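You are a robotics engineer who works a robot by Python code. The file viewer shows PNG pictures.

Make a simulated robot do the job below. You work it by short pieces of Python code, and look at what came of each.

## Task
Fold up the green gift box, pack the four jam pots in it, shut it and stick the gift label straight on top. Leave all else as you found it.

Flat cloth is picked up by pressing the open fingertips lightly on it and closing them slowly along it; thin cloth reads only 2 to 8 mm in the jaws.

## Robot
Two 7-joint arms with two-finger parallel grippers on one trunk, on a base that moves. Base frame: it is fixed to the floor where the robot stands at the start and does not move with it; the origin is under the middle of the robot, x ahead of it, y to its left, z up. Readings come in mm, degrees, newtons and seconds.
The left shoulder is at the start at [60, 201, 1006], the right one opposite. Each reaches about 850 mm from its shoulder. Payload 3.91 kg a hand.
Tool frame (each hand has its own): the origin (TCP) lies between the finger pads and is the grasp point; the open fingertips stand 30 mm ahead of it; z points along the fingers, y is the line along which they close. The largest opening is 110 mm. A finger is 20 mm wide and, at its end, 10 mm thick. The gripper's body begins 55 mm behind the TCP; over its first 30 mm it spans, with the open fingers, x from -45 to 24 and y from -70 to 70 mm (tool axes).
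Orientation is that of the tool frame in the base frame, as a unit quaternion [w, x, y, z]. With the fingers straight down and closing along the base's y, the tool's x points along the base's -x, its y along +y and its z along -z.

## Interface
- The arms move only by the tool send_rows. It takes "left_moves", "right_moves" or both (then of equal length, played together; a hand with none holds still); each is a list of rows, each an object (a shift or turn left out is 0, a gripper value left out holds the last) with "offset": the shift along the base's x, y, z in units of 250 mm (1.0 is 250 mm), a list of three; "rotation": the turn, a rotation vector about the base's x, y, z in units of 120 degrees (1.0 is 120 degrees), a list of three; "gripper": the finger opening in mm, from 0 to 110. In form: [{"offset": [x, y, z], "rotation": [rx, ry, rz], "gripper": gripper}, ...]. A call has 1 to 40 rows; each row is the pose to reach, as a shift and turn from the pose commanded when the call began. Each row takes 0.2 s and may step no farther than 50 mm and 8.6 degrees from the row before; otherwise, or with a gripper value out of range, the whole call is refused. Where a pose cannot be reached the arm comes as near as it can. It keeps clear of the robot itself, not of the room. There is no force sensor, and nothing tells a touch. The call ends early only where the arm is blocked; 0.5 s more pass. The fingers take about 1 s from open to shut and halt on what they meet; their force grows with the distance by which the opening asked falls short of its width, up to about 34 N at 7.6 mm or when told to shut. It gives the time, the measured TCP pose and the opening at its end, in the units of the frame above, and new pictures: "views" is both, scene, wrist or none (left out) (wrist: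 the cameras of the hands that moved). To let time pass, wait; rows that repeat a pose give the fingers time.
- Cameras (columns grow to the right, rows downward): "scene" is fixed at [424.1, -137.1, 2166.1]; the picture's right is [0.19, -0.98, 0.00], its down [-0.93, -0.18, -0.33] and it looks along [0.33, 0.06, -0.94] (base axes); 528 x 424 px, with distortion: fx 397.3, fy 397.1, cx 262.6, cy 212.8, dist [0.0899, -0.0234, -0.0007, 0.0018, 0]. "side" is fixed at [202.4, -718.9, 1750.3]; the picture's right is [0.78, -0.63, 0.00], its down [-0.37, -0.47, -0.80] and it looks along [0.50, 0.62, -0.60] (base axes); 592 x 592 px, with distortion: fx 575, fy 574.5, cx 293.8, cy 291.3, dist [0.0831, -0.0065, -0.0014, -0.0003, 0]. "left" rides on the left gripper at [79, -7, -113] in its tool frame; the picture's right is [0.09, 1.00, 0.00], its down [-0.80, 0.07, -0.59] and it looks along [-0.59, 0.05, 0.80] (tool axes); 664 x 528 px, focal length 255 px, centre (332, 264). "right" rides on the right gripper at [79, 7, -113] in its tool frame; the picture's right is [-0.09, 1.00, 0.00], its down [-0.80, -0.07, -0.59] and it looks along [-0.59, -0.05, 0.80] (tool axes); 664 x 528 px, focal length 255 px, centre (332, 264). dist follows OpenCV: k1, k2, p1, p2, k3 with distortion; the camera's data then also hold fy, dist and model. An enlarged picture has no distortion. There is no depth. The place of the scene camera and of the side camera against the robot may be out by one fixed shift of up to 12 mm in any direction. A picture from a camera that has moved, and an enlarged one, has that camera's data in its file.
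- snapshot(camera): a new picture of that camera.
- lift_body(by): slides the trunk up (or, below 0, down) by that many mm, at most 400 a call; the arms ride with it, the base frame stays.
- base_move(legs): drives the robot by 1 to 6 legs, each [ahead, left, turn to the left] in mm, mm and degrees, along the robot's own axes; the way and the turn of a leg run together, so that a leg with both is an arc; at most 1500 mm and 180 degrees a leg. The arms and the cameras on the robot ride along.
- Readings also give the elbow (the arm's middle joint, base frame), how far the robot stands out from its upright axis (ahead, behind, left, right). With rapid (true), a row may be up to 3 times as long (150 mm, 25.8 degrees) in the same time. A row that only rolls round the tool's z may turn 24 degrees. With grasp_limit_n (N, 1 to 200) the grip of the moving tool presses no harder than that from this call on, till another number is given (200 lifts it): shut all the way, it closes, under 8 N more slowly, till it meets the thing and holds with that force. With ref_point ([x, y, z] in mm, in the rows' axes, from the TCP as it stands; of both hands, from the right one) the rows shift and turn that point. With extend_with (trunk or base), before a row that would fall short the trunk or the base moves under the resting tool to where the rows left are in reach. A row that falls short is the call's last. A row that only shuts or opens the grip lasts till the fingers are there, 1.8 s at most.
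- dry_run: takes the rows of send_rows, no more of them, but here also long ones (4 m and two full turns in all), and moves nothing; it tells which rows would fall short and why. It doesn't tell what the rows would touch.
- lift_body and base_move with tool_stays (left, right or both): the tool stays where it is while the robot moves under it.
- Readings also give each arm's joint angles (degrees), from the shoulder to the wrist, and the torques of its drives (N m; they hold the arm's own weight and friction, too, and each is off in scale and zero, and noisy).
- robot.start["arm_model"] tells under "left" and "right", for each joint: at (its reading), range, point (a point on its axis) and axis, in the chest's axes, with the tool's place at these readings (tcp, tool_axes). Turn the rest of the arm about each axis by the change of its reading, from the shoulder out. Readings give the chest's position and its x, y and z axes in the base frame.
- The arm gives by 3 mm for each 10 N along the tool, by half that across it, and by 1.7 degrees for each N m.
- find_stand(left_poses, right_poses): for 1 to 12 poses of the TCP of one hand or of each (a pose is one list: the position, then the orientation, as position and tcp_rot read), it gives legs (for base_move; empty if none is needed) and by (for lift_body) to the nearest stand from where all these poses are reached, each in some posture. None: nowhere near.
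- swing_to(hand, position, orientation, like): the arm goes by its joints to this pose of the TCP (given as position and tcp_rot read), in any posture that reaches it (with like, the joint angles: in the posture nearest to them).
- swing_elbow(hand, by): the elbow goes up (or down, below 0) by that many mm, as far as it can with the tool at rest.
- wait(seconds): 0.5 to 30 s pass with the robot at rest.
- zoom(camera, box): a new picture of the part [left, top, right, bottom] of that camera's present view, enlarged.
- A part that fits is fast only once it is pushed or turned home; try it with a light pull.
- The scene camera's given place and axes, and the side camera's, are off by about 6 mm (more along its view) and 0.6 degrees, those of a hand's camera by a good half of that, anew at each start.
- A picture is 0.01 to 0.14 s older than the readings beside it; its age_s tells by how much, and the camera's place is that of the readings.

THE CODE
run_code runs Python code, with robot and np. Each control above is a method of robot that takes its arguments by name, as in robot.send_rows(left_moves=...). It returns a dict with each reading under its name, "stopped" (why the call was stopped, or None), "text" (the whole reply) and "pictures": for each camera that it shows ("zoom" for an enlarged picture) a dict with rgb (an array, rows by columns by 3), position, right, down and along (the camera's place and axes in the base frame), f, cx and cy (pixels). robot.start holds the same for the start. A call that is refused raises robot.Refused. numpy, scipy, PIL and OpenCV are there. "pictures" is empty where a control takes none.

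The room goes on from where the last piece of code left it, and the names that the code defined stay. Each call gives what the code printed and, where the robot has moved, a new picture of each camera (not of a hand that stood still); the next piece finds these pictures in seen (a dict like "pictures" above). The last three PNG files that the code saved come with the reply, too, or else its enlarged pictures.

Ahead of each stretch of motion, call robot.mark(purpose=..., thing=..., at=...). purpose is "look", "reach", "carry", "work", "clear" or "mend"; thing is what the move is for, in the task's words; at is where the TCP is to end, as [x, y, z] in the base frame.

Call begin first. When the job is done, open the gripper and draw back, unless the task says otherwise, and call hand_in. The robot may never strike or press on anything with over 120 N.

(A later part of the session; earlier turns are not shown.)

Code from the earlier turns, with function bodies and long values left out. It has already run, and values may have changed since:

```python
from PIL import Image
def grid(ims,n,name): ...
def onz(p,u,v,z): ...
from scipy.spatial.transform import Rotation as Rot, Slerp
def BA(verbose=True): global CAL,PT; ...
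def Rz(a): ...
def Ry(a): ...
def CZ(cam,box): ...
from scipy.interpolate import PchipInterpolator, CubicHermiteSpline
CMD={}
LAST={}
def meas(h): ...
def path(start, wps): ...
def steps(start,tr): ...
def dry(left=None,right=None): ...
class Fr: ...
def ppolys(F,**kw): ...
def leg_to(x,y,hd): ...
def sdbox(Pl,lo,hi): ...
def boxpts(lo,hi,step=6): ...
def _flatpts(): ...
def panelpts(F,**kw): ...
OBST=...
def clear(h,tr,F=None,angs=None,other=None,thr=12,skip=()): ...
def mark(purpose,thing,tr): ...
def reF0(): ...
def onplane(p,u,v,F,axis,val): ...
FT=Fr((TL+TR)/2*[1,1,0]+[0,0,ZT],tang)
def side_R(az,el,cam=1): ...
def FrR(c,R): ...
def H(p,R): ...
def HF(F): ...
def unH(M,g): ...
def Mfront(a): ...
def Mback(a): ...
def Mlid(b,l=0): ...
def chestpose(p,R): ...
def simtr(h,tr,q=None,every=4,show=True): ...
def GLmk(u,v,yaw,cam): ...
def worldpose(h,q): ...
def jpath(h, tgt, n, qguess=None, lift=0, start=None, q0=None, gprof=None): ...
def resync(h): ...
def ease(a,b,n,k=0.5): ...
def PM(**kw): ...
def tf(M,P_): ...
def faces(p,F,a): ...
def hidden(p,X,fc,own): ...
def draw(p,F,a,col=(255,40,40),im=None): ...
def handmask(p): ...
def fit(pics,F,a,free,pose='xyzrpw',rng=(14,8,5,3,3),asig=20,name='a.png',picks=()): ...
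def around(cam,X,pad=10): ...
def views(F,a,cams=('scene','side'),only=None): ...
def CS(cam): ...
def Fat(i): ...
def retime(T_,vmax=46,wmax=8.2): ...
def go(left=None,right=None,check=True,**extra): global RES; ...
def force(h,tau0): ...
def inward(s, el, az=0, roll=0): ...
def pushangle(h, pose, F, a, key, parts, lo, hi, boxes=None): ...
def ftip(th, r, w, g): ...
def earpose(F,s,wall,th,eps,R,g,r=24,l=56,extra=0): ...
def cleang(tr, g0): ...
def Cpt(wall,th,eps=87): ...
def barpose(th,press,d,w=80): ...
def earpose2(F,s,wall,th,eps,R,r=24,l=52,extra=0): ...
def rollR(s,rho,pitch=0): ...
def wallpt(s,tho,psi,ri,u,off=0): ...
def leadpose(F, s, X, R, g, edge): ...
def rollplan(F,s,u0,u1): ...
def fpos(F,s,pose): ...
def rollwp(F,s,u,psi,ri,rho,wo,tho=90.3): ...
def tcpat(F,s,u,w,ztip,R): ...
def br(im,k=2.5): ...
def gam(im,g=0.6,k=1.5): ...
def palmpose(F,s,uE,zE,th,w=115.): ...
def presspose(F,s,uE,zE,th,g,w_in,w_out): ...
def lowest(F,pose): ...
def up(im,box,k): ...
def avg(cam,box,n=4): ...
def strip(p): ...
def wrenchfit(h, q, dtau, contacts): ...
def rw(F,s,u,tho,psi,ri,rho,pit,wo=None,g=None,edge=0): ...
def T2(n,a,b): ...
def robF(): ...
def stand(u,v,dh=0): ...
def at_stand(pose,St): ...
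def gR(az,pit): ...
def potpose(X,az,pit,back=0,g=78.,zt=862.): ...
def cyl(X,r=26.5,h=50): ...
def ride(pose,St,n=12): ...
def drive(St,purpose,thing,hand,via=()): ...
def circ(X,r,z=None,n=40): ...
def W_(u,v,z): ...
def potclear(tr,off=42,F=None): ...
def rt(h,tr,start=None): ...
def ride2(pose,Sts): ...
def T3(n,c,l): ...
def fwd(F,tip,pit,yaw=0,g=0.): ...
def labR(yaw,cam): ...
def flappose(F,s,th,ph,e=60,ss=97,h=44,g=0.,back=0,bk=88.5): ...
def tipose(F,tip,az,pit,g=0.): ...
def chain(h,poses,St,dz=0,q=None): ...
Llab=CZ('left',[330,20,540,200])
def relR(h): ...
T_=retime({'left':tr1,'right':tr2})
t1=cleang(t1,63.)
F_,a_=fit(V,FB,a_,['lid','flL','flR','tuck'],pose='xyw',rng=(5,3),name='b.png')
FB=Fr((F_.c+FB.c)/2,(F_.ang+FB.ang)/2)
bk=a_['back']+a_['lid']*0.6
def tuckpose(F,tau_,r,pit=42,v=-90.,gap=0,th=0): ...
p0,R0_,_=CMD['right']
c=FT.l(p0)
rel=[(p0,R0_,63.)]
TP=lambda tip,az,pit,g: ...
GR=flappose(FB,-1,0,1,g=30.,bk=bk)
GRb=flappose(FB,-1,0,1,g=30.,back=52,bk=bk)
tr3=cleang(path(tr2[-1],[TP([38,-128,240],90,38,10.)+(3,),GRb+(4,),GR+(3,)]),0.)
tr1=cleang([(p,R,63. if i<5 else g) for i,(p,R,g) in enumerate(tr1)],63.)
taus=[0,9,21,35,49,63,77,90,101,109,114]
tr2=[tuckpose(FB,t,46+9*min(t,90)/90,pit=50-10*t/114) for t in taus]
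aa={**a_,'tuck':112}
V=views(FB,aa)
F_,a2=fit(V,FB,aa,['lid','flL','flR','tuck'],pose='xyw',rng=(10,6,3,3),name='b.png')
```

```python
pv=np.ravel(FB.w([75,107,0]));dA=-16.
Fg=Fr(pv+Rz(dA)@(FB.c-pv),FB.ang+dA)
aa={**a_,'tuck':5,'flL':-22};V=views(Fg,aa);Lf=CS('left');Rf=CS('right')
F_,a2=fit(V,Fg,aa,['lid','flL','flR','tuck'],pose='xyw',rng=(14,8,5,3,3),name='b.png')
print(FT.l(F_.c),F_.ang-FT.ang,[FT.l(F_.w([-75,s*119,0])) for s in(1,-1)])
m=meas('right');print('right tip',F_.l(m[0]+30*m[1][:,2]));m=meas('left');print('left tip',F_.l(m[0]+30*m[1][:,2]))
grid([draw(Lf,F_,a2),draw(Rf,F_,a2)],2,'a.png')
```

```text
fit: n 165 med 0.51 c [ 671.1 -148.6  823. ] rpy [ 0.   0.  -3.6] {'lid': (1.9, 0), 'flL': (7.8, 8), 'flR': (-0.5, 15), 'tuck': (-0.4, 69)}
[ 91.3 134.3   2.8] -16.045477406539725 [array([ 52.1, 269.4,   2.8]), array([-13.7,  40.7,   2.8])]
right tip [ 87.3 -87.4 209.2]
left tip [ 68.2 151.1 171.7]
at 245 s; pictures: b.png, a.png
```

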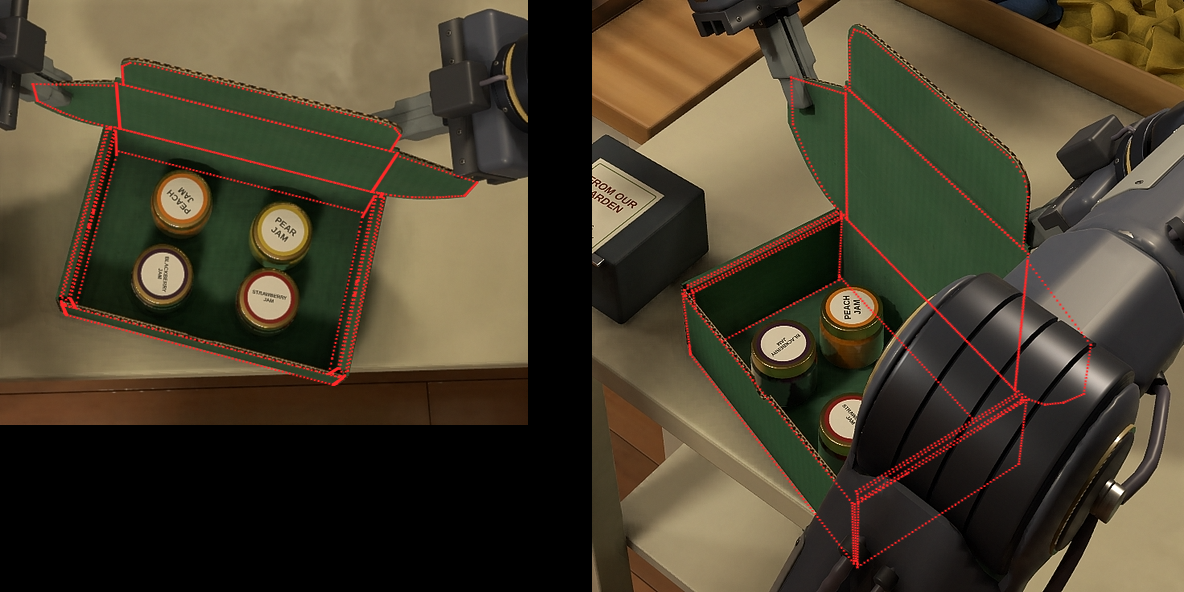

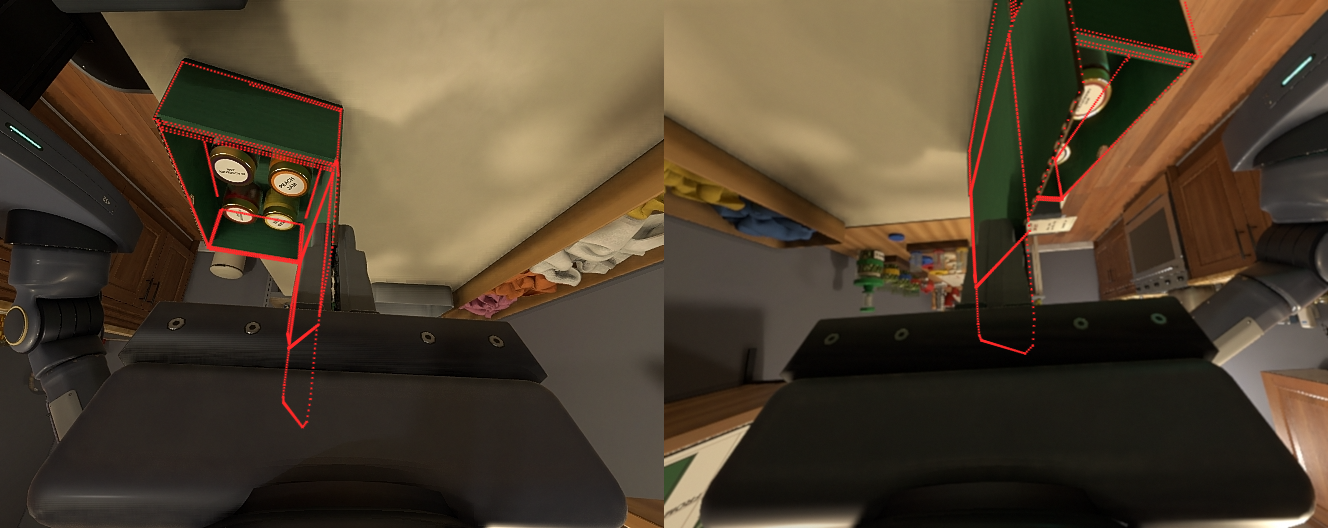

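```python
F2=F_;a_.update(lid=1.5,flL=10,flR=0,tuck=-0.5);bk=88.7
for n,(x,y) in(('black',(163,277)),('straw',(268,299)),('peach',(181,200)),('pear',(281,232))):
    X=onz(V[0],x,y,871.5);OBST.pop(n,None);print(n,F2.l(X))
GR=flappose(F2,-1,1,0,g=30.,bk=bk);GRb=flappose(F2,-1,1,0,g=30.,back=52,bk=bk)
trG=cleang(path('right',[tipose(F2,[97,-135,228],97,36,6.)+(3,),GRb+(3,),GR+(3,)]),0.)
clear('right',trG,F2,a_,thr=18)
def Fmix(Fa,Fb,t):
    pa=np.ravel(Fa.w([75,107,0]));pb=np.ravel(Fb.w([75,107,0]));ang=Fa.ang+(Fb.ang-Fa.ang)*t
    return Fr(pa+(pb-pa)*t-Rz(ang)@[75,107,0],ang)
def sm(t): t=np.clip(t,0,1);return t*t*(3-2*t)
N1,N2=16,8
tt=np.arange(1,N1+N2+1);
ph=PchipInterpolator([0,2,13,17,24],[0,0.07,0.9,1,1])(tt);thp=PchipInterpolator([0,12,16,22,24],[1,4,11,40,45])(tt)
TL=[];TR=[];ST=[]
res=CMD['left'][0]-flappose(F2,1,1,10.8,bk=bk)[0];resR=Rot.from_matrix(CMD['left'][1]@flappose(F2,1,1,10.8,bk=bk)[1].T).as_rotvec();print(res,np.degrees(resR))
for i,t in enumerate(tt):
    Ft=Fmix(F2,FB,sm(t/12));k=1-sm(t/8);pl=10.8+(96-10.8)*ph[i];pr=96*ph[i]
    p,R,g=flappose(Ft,1,thp[i],pl,bk=bk);TL.append((p+k*res,Rot.from_rotvec(k*resR).as_matrix()@R,0.));TR.append(flappose(Ft,-1,thp[i],pr,bk=bk));ST.append((Ft,dict(a_,lid=thp[i],flL=pl,flR=pr)))
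print(steps('left',TL),steps(GR,TR))
for i in(8,12,16,20,23):
    clear('left',[TL[i]],*ST[i],other=('right',[TR[i]]),thr=22,skip=('flL',));clear('right',[TR[i]],*ST[i],thr=22,skip=('flR',))
dry(left=[CMD['left']]*len(trG)+TL,right=trG+TR);simtr('left',TL,every=4);simtr('right',trG+TR,every=4)
```

```text
black [-32.1  42.3  48.5]
straw [-28.1 -45.3  48.5]
peach [33.6 43.5 48.5]
pear [ 28.3 -43.4  48.5]
right near: tipA-tuck 5@0, tipA-lid 5@0, midA-tuck 6@0, tipA-flR 8@0, midA-flR 14@8, tipB-tuck 14@0, tipB-lid 14@0, tipB-flR 16@8, midB-flR 16@8, midA-lid 17@0, midB-tuck 17@0
[ 0.3  1.7 -0.2] [-0.3  1.  -0.2]
(np.float64(13.8), np.float64(10.0)) (np.float64(13.8), np.float64(7.0))
left near: 
right near: 
left near: 
right near: 
left near: 
right near: 
left near: 
right near: 
left near: 
right near: 
left 33 rows, max step (np.float64(13.8), np.float64(10.0))
right 33 rows, max step (np.float64(22.8), np.float64(7.0))
every row is in reach
  left 0 [  6  47  11  47   2  88 -90] err 0
  left 4 [  4  32   7  73   4  62 -68] err 0
  left 8 [-18  22 -10  96  -9  37 -16] err 0
  left 12 [-42  24 -29 101 -28  32  31] err 0
  left 16 [-63  29 -49 111 -44  19  62] err 0
  left 20 [-85  77 -85 131 -28 -32  84] err 0
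  left 23 [-85  90 -80 136  -6 -41  79] err 0
  right 0 [-16  38 -19  64  31  80 -94] err 0
  right 4 [-19  27 -24  75  22  74 -85] err 0
  right 8 [-19  29 -23  82  22  65 -85] err 0
  right 12 [-24  26 -26  88  21  55 -72] err 0
  right 16 [-39  26 -37  95  15  39 -41] err 0
  right 20 [-59  34 -54  98  10  32  -5] err 0
  right 24 [-72  41 -65 105  11  21  13] err 0
  right 28 [-79  48 -66 126  15 -16  20] err 0
  right 32 [-75  60 -58 134  23 -45  26] err 0
at 245 s; pictures: scene, side
```

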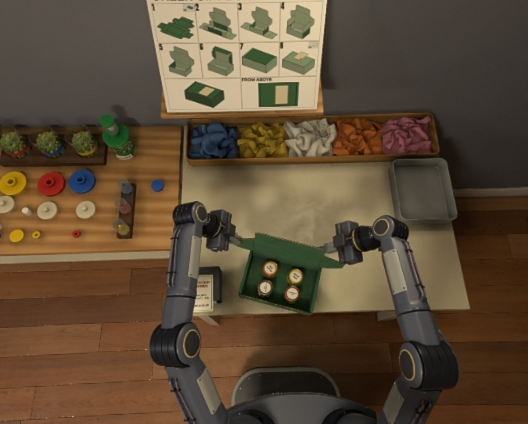

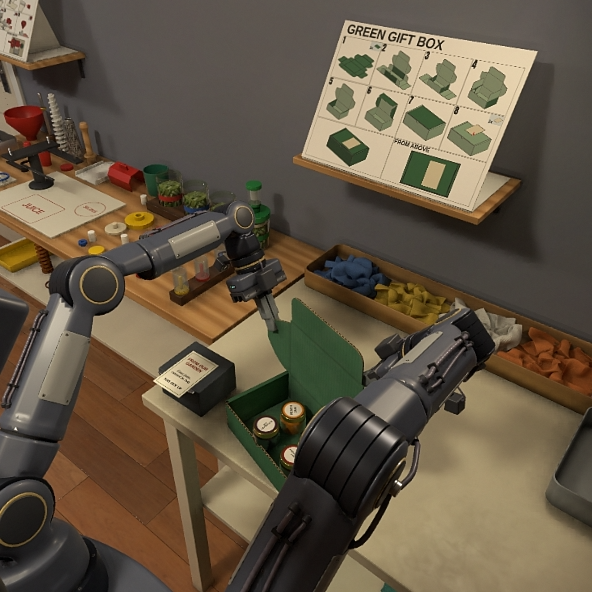

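```python
mark('mend','right lid flap of the gift box',trG);go(right=trG)
V=views(F2,a_);F_,a2=fit(V,F2,a_,['lid','flR','tuck'],pose='xyw',rng=(5,3,3),name=None)
m=meas('right');print('right tip',F_.l(m[0]+30*m[1][:,2]),'flap there',tf(PM(**a2)['flR'],[149+97,-151,-1.4]))
Image.fromarray(gam(draw(CZ('right',[230,130,440,320]),F_,a2),0.7,1.3)).save('a.png')
```

```text
t 247.0 rows 9
right p [ 736.1 -320.3 1019.8] dp [-0.9 -1.3  0.2] dR [ 0.2 -0.1 -0.2] g 29.8 q [-22  29 -27  83  24  65 -86] tau [-3.87, -10.81, 0.59, -6.61, 0.41, -0.04, 0.06]
fit: n 184 med 0.65 c [ 671.  -148.2  823. ] rpy [ 0.   0.  -3.3] {'lid': (1.3, 0), 'flR': (1.6, 16), 'tuck': (-0.1, 84)}
right tip [  75.  -152.9  170.9] flap there [  74.4 -151.   170.6]
at 247 s; pictures: scene, right, side, a.png
```

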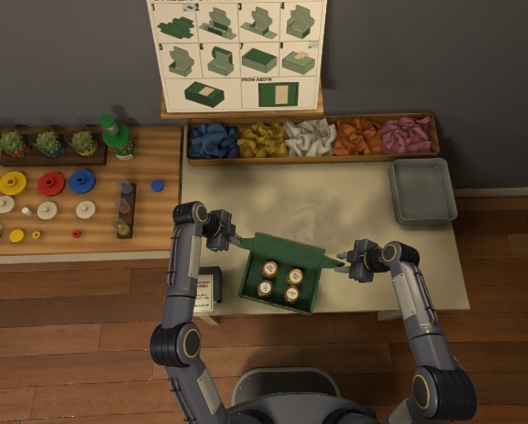

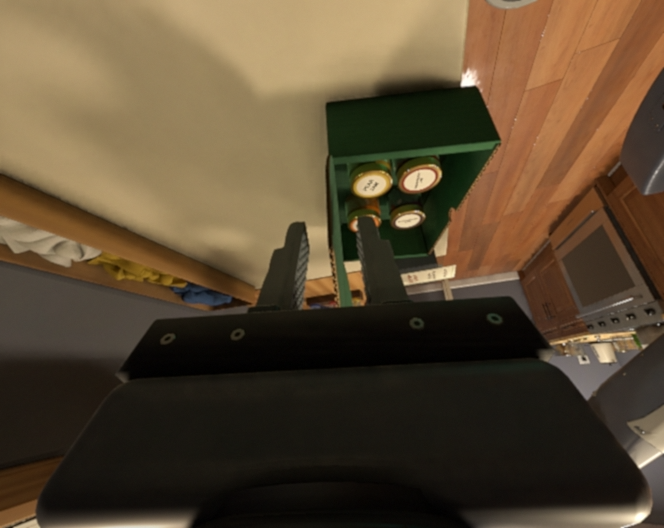

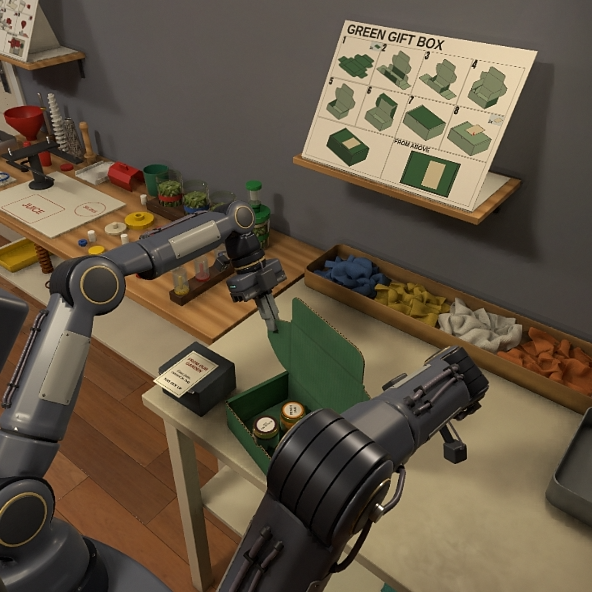

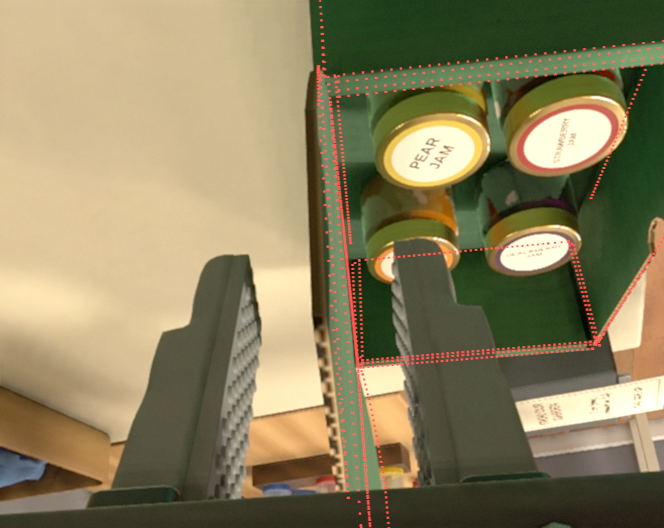

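```python
F3=Fr(W_(165,108,2.8),FT.ang)
def Fpath(t):
    Fa=Fmix(F2,Fr(FB.c,F3.ang),sm(t/12));return Fr(Fa.c+(F3.c-FB.c)*sm((t-5)/12),Fa.ang)
tt=np.arange(1,19);ph=PchipInterpolator([0,2,14,18],[0,0.06,0.9,1])(tt);thp=PchipInterpolator([0,12,18],[1,4,10])(tt)
HL,HR=44.8,45.3
resL=CMD['left'][0]-flappose(F2,1,1,10.8,h=HL,bk=bk)[0];resRt=CMD['right'][0]-flappose(F2,-1,1,0,h=HR,bk=bk)[0]
TL=[];TR=[]
for i,t in enumerate(tt):
    Ft=Fpath(t);k=1-sm(t/8)
    p,R,g=flappose(Ft,1,thp[i],10.8+(96-10.8)*ph[i],h=HL,bk=bk);TL.append((p+k*resL,Rot.from_rotvec(k*resR).as_matrix()@R,0.))
    p,R,g=flappose(Ft,-1,thp[i],96*ph[i],h=HR,bk=bk);TR.append((p+k*resRt,R,0.))
print(steps('left',TL),steps('right',TR))
mark('reach','right lid flap of the gift box',[CMD['right']]);go(right=[CMD['right'][:2]+(0.,)],grasp_limit_n=200)
mark('work','lid flaps of the gift box',TR);go(left=TL,right=TR)
a_.update(lid=10,flL=95,flR=95);V=views(F3,a_);F_,a_=fit(V,F3,a_,['lid','flL','flR','tuck'],pose='xyw',rng=(10,6,3,3),name='b.png')
print(FT.l(F_.c),F_.ang-FT.ang)
for h in('left','right'): m=meas(h);print(h,F_.l(m[0]+30*m[1][:,2]))
```

```text
(np.float64(8.9), np.float64(9.3)) (np.float64(8.5), np.float64(6.7))
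t 247.9 rows 1
right p [ 736.4 -320.3 1020.1] dp [-0.6 -1.3  0.5] dR [ 0.2  0.1 -0.4] g 1.7 q [-22  29 -27  83  24  65 -86] tau [-4.12, -10.42, 1.01, -6.66, 0.44, 0.21, -0.01]
t 252.1 rows 19
left p [ 725.8  -61.7 1010.3] dp [ 0.4 -1.4  1.1] dR [ 0.2 -0.4 -0.3] g 1.9 q [-50  34 -40  96 -25  26  40] tau [-5.37, -5.31, -1.33, -6.17, 0.07, -0.54, 0.07]
right p [ 765.7 -258.7 1009.9] dp [-2.8 -1.6  0.8] dR [-0.1 -0.   0.1] g 1.7 q [-65  48 -65  95  22  27   5] tau [-3.83, -8.16, -1.83, -5.73, 0.13, -0.39, 0.13]
fit: n 185 med 0.51 c [ 741.1 -162.   823. ] rpy [ 0.   0.  12.8] {'lid': (7.7, 0), 'flL': (96.1, 2), 'flR': (97.4, 13), 'tuck': (2.6, 85)}
[156.7 106.1   2.8] 0.35017363310303473
left [ 26.2 102.6 164. ]
right [  21.1 -101.4  163.5]
at 252 s; pictures: scene, right, left, side, b.png
```

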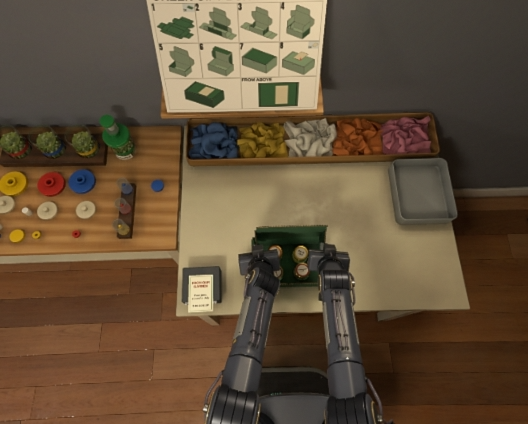

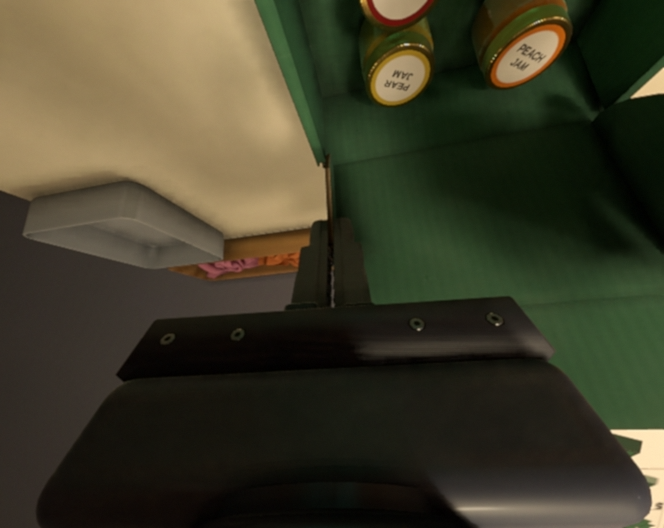

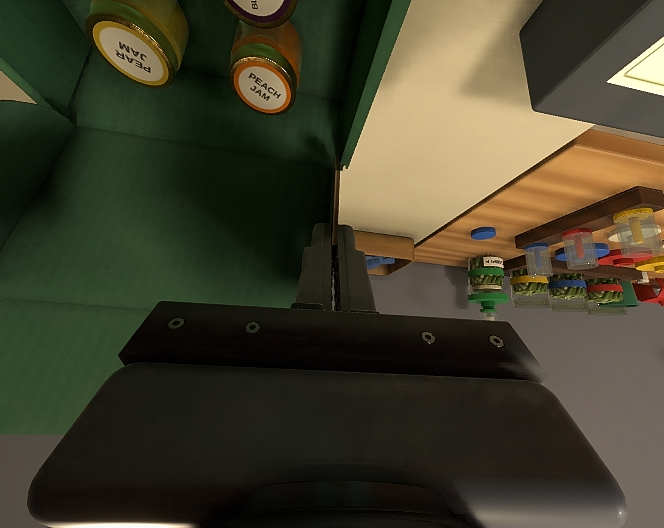

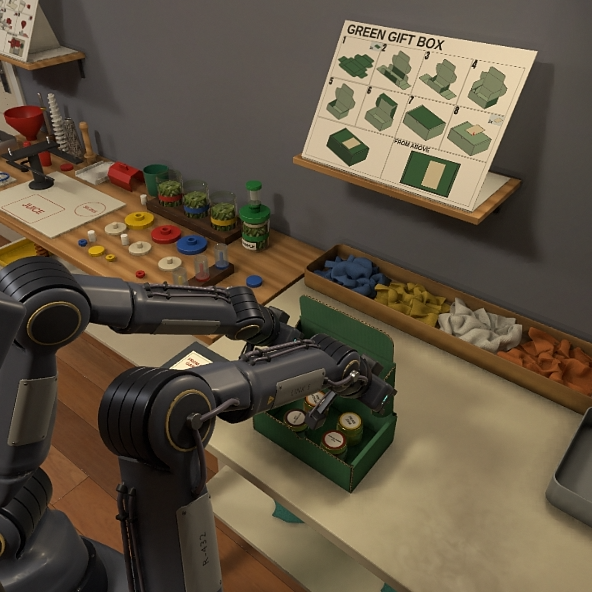

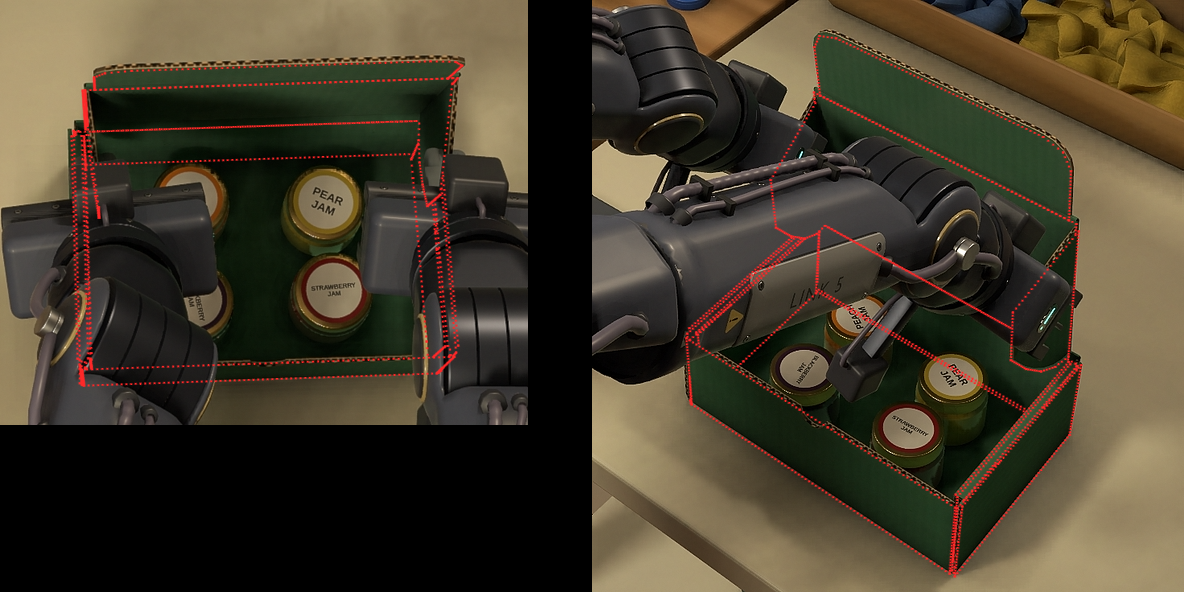

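```python
F4=F_
def rotlid(F,pose,d):
    c=np.ravel(F.w([75.7,0,73.6]));Q=F.R@Ry(-d)@F.R.T;return (c+Q@(pose[0]-c),Q@pose[1],pose[2])
ds=ease(0,37.,9)
TL=[rotlid(F4,CMD['left'],d) for d in ds];TR=[rotlid(F4,CMD['right'],d) for d in ds]
print(F4.l(TL[-1][0]+30*TL[-1][1][:,2]));a45=dict(a_,lid=45)
clear('left',TL[-1:],F4,a45,thr=25,skip=('flL',));clear('right',TR[-1:],F4,a45,thr=25,skip=('flR',))
mark('work','lid of the gift box',TR);go(left=TL,right=TR)
a_.update(lid=45,tuck=0);V=views(F4,a_);F_,a_=fit(V,F4,a_,['lid','tuck'],pose='xyw',rng=(10,6,3,3),name='b.png')
print(FT.l(F_.c),F_.ang-FT.ang)
for h in('left','right'): m=meas(h);print(h,F_.l(m[0]+30*m[1][:,2]))
```

```text
[-17.7 104.1 114.8]
left near: 
right near: 
t 256.5 rows 9
left p [673.5 -72.8 946.2] dp [ 0.7 -0.5  0.9] dR [-0.2  0.2  0.2] g 1.9 q [  -4   41   18  128 -151   72  147] tau [-6.66, -6.54, 2.26, -1.8, -0.41, 0.0, 0.1]
right p [ 717.6 -270.3  942.8] dp [ 1.4 -1.3 -1.4] dR [-0.3  0.  -0.3] g 1.7 q [-63  56 -49 126  26 -48  15] tau [-4.57, -11.87, -2.73, -4.92, 0.11, -1.84, -0.01]
fit: n 102 med 0.36 c [ 748.6 -160.   823. ] rpy [ 0.   0.  12.9] {'lid': (44.4, 0), 'tuck': (5.3, 45)}
[164.5 106.4   2.8] 0.38017680654407293
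left [-24.9 103.2 115.6]
right [ -25.9 -102.5  112.3]
at 257 s; pictures: scene, right, left, side, b.png
```

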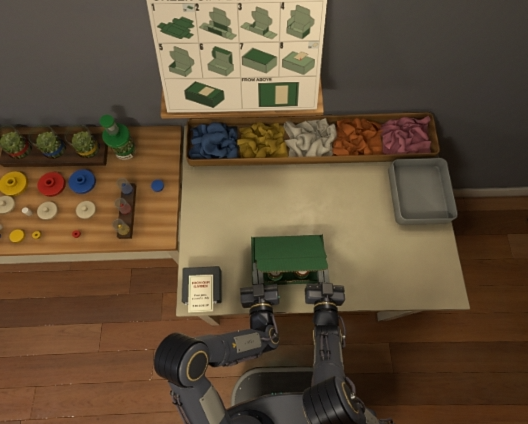

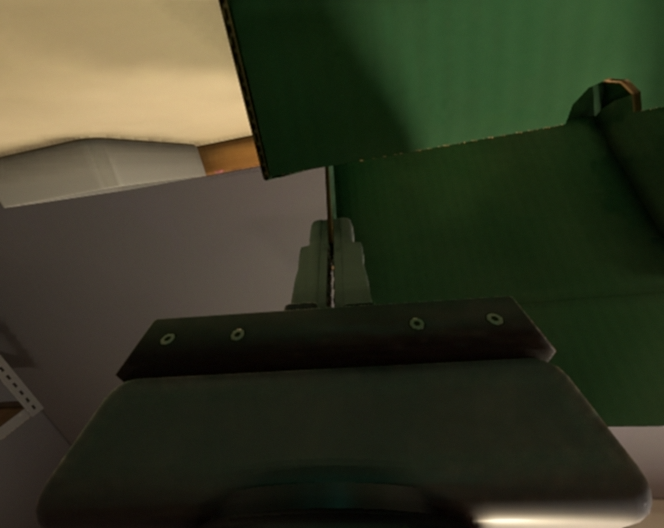

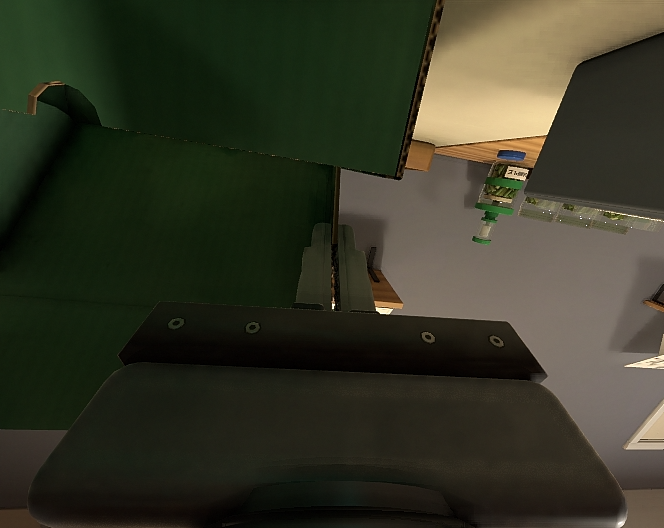

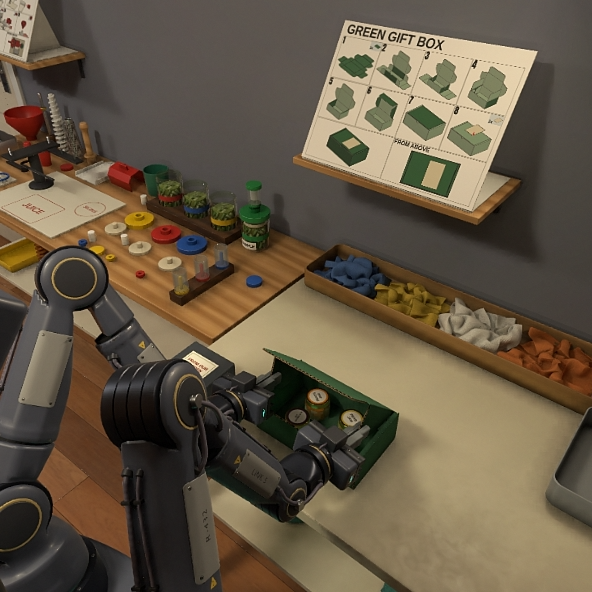

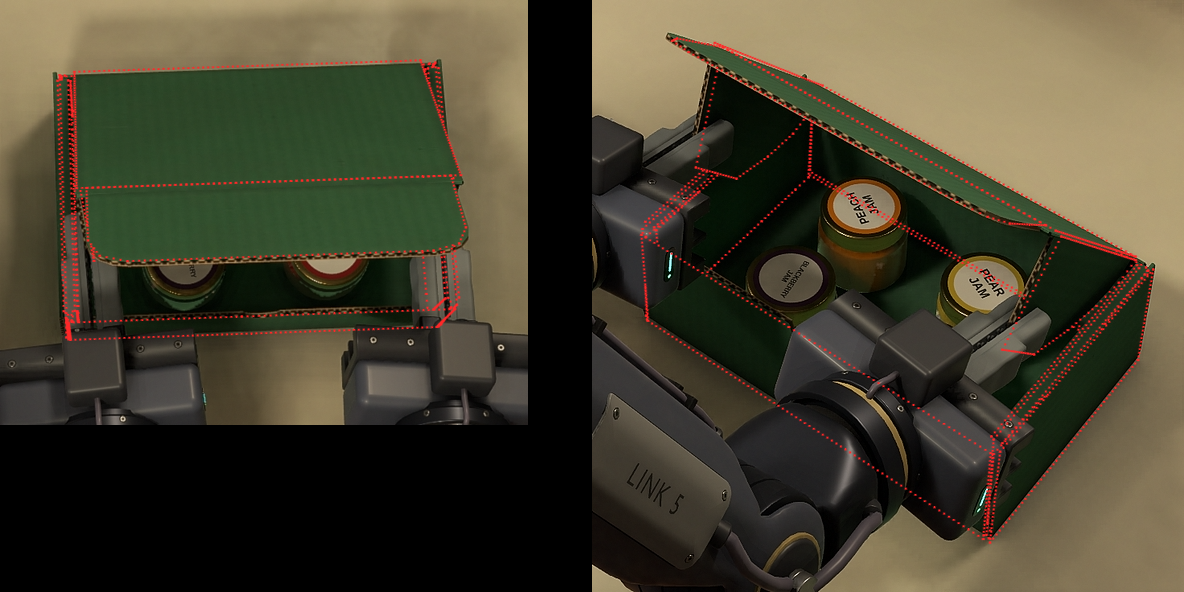

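```python
F5=F_;TH5=a_['lid'];print(a_['back'])
bk=a_['back']
def roofR(F,tilt,pit=0): return F.R@Ry(-tilt)@Rz(90)@rollR(1,0,pit)
def roof(F,th,ta,h,g,tilt=None,v=0.,gap=0,pit=0):
    Ms=PM(back=bk,lid=th,tuck=ta);M=Ms['tuck'];n=-M[:3,2];X=np.ravel(tf(M,[292.5+h,v,-2.8-gap]))
    if tilt is None:
        Ml=Ms['lid'];nl=-Ml[:3,2];P=np.ravel(tf(Ml,[200,v,-2.8]))
        ts=np.linspace(-25,40,651);d=[(X+g*np.array([np.cos(np.radians(t)),0,np.sin(np.radians(t))])-P)@nl for t in ts];tilt=ts[np.argmin(np.abs(d))]
    R=roofR(F,tilt,pit);Rl=F.R.T@R;sy=-np.sign(Rl[0,1])
    pad=Rl@[0,sy*g/2,29.7];out=Rl@[0,sy*(g/2+9),29.3];X=X+n*max(0,(pad-out)@n)
    return (np.ravel(F.w(X-pad)),R,float(g)),tilt
g0=64.
tas=[8,17,28,40,52,63,71,76]
P1=[roof(F5,TH5,t,47,g0,tilt=0)[0] for t in tas]
for th,ta in((TH5,76),(46,88),(49,98),(54,106),(60,108),(68,108)):
    ps,t=roof(F5,th,ta,46,g0);print(th,ta,'tilt %.1f'%t,'front',F5.l(ps[0]+ps[1]@[0,32,30]),F5.l(ps[0]+ps[1]@[0,-32,30]),'tucktip',tf(PM(back=bk,lid=th,tuck=ta)['tuck'],[360.5,0,-2.8]))
p0,R0_,_=CMD['right'];rel=[(p0,R0_,16.)]
pre=roof(F5,TH5,5,47,g0,tilt=0,gap=7)[0]
tr1=path(rel[0],[(p0-52*R0_[:,2]+F5.R@[0,-2,3],R0_,16.,3),tipose(F5,[-108,-108,195],25,52,22.)+(5,),tipose(F5,[-66,-50,250],68,18,50.)+(7,),pre+(5,)])
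tr1=cleang(rt('right',tr1,rel[0]),16.)
clear('right',tr1[2:],F5,a_,other=('left',[meas('left')]),thr=25)
clear('right',P1,F5,lambda i:dict(a_,tuck=tas[i]),other=('left',[meas('left')]),thr=25)
clear('left',[meas('left')]*len(tas),F5,lambda i:dict(a_,tuck=tas[i]),thr=25,skip=('flL',))
print(steps(rel[0],tr1+P1),len(tr1));dry(right=tr1+P1);simtr('right',tr1+P1,every=4)
```

```text
88.74525451381334
44.35411193930199 76 tilt -1.3 front [-63.3  -0.  156.9] [  0.7   0.  155.5] tucktip [-82.5   0.  146.5]
46 88 tilt 2.4 front [-60.1  -0.  145. ] [  3.8  -0.  147.7] tucktip [-76.3   0.  130.4]
49 98 tilt 5.2 front [-57.6  -0.  132.5] [  6.1  -0.  138.3] tucktip [-70.    0.  114.7]
54 106 tilt 8.7 front [-56.5  -0.  117.8] [  6.8  -0.  127.5] tucktip [-64.5   0.   97.6]
60 108 tilt 14.2 front [-58.9  -0.  103.3] [  3.2  -0.  119. ] tucktip [-64.    0.   82.2]
68 108 tilt 22.2 front [-61.7  -0.   84.3] [ -2.4  -0.  108.5] tucktip [-63.8   0.   62.7]
right near: tipA-tuck 6@16, tipB-tuck 15@10, midA-tuck 20@18
right near: tipA-tuck -1@3, tipB-lid 1@7, midA-tuck 14@0, midB-lid 16@7, tipB-tuck 17@4, midB-tuck 20@5
left near: midB-tuck 4@7, rootB-tuck 8@6, body-tuck 10@5, midA-tuck 12@7, rootA-tuck 17@6, block-tuck 21@3
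(np.float64(21.2), np.float64(8.0)) 21
right 29 rows, max step (np.float64(21.2), np.float64(8.0))
every row is in reach
  right 0 [-65  55 -49 129  27 -49  15] err 0
  right 4 [-72  36 -56 138  17 -41   6] err 0
  right 8 [-68   5 -54 125  -2   9 -18] err 0
  right 12 [-51  17 -40  95  12  53 -48] err 0
  right 16 [-43  37 -33  64  12  82 -61] err 0
  right 20 [-40  56 -30  40   5  96 -70] err 0
  right 24 [-43  52 -29  54   4  86 -70] err 0
  right 28 [-42  53 -29  57   4  82 -70] err 0
at 257 s; pictures: scene, side
```

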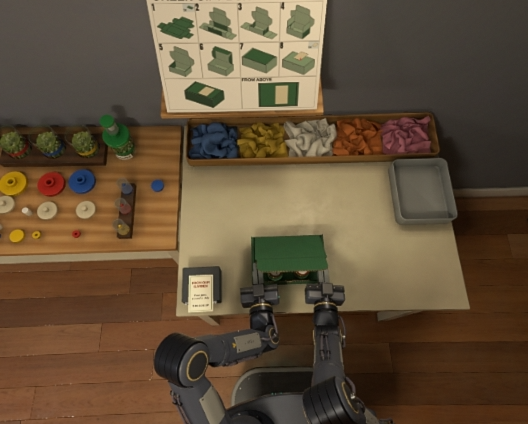

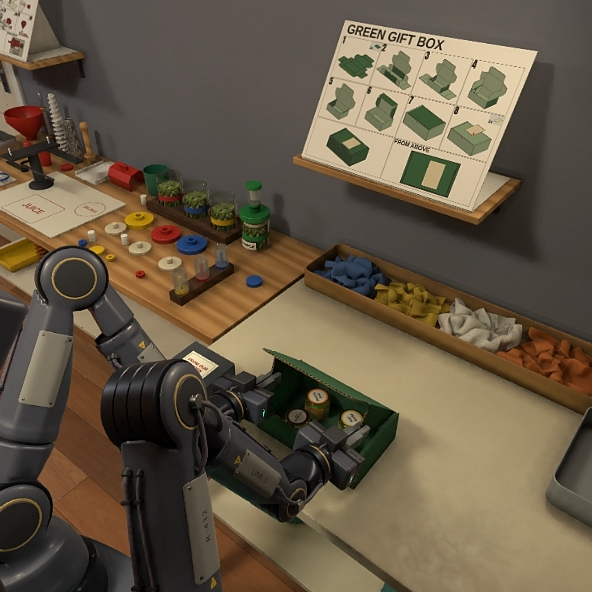

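```python
tr1=path(rel[0],[(p0-52*R0_[:,2]+F5.R@[0,-2,3],R0_,16.,3),tipose(F5,[-100,-128,195],25,50,22.)+(5,),tipose(F5,[-62,-55,258],68,18,50.)+(7,),pre+(5,)])
tr1=cleang(rt('right',tr1,rel[0]),16.)
clear('right',tr1[2:],F5,a_,other=('left',[meas('left')]),thr=25)
mark('clear','right lid flap of the gift box',rel+tr1[:3]);go(right=rel)
mark('work','tuck of the gift box lid',P1);go(right=tr1+P1)
aa=dict(a_,tuck=74);V=views(F5,aa);F_,a_=fit(V,F5,aa,['lid','tuck'],pose='xyw',rng=(12,8,4,3),name='b.png')
print(FT.l(F_.c),F_.ang-FT.ang)
m=meas('left');print('left',F_.l(m[0]+30*m[1][:,2]));m=meas('right');print('right',F_.l(m[0]+m[1]@[0,32,30]),F_.l(m[0]+m[1]@[0,-32,30]),m[2])
```

```text
right near: tipA-tuck 7@18, midA-tuck 20@18, tipB-tuck 23@10
t 257.9 rows 1
right p [ 717.6 -270.4  942.7] dp [ 1.4 -1.4 -1.5] dR [-0.2 -0.2 -0.2] g 15.9 q [-63  56 -49 126  26 -49  15] tau [-3.36, -9.85, -1.79, -3.31, -0.06, -1.07, 0.09]
t 264.1 rows 29
right p [ 715.  -168.2 1012. ] dp [-2.3 -1.1  2.6] dR [0.2 0.6 0. ] g 64.0 q [-39  51 -22  57  -1  82 -67] tau [-3.6, -12.27, 0.09, -5.47, -0.17, -0.17, -0.01]
fit: n 89 med 0.31 c [ 748.5 -160.5  823. ] rpy [ 0.  0. 13.] {'lid': (50.9, 0), 'tuck': (44.2, 24)}
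[164.2 105.9   2.8] 0.4747332141019669
left [-24.6 104.2 113.3]
right [-66.6   0.2 159.3] [ -2.6   0.1 158.7] 64.0
at 264 s; pictures: scene, right, side, b.png
```

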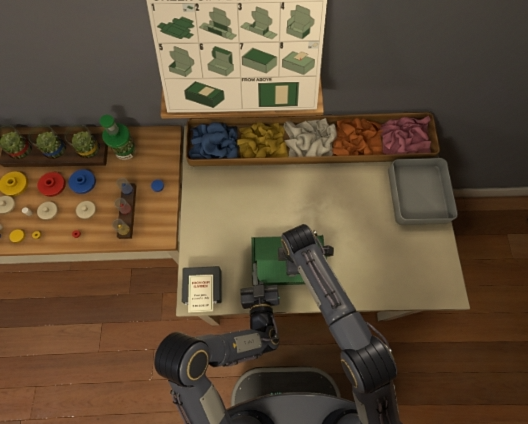

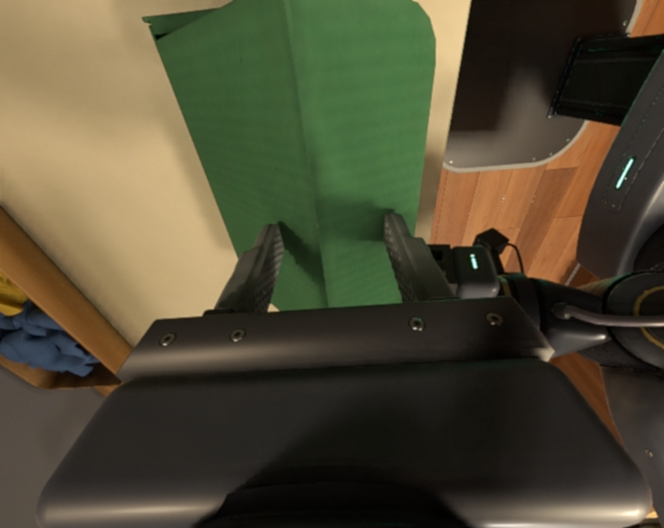

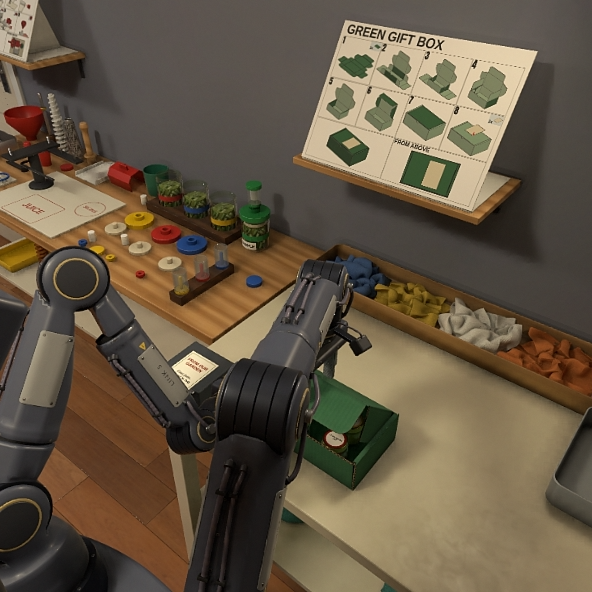

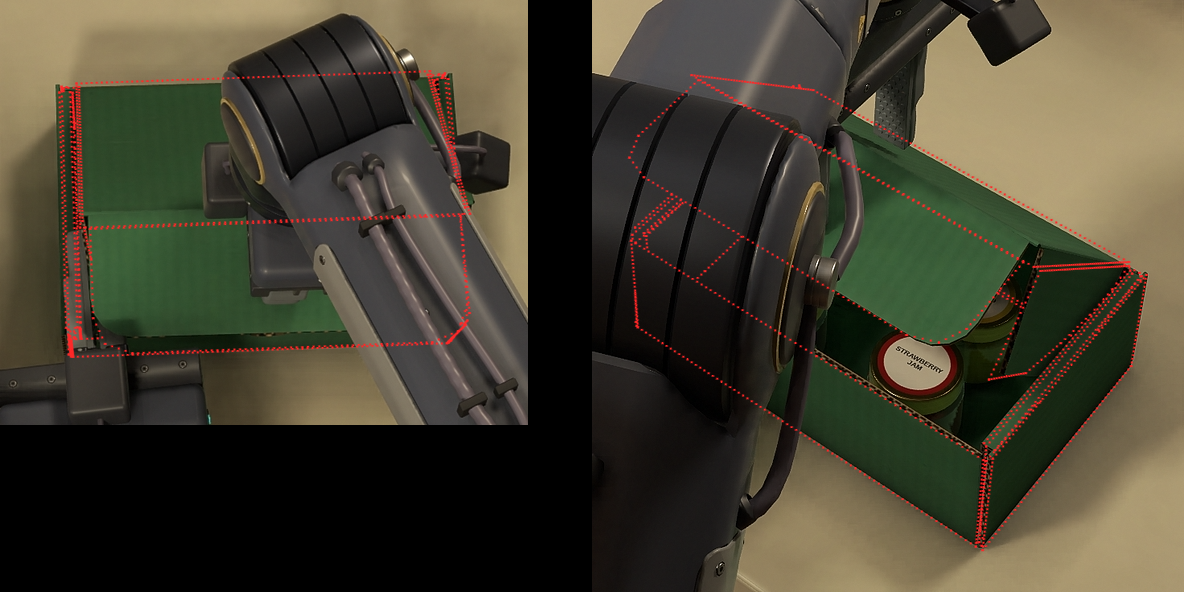

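```python
aa=dict(a_,lid=45,tuck=67);Rf=CS('right')
F_,a_=fit(V+[Rf],F5,aa,['lid','tuck'],pose='xyw',rng=(4,3,3),name='b.png',picks=[(V[1],'lid',[292.5,-107,-1.4],1040-592,244)])
Xd=FT.w(np.array([[-10,320,0],[150,320,0],[150,460,80],[-10,460,80],[-10,320,80],[-10,460,0]]))
Ds=around('scene',Xd,4);Dl=CZ('left',[480,20,664,240])
for n,(x,y) in dict(FR=(251,44),FL=(568,75),BR=(151,441),BL=(357,457)).items():
    print(n,FT.l(onz(Llab,x,y,820.2+76.5)),FT.l(PT['lab'+n]))
for n,(x,y) in dict(plR=(174,154),plL=(548,190),plRb=(170,190),bodyR=(135,197),bodyL=(553,228),bodyBR=(88,485)).items(): print(n,FT.l(onz(Llab,x,y,820.2+75.5)))
grid([Ds['rgb'],gam(Dl['rgb'],0.6,1.3)],2,'a.png')
```

```text
fit: n 107 med 0.49 c [ 748.3 -160.4  823. ] rpy [ 0.  0. 13.] {'lid': (47.3, 0), 'tuck': (70.2, 34)}
FR [  2.3 350.8  76.5] [  2.2 349.7  76.3]
FL [  1.3 425.9  76.5] [  1.1 425.7  75.9]
BR [115.9 352.4  76.5] [116.4 351.9  77.3]
BL [114.7 428.5  76.5] [115.4 427.9  76.8]
plR [ 26.2 338.8  75.5]
plL [ 25.1 438.1  75.5]
plRb [ 34.5 339.8  75.5]
bodyR [ 37.1 330.8  75.5]
bodyL [ 33.9 445.7  75.5]
bodyBR [140.3 332.9  75.5]
at 264 s; pictures: b.png, a.png
```

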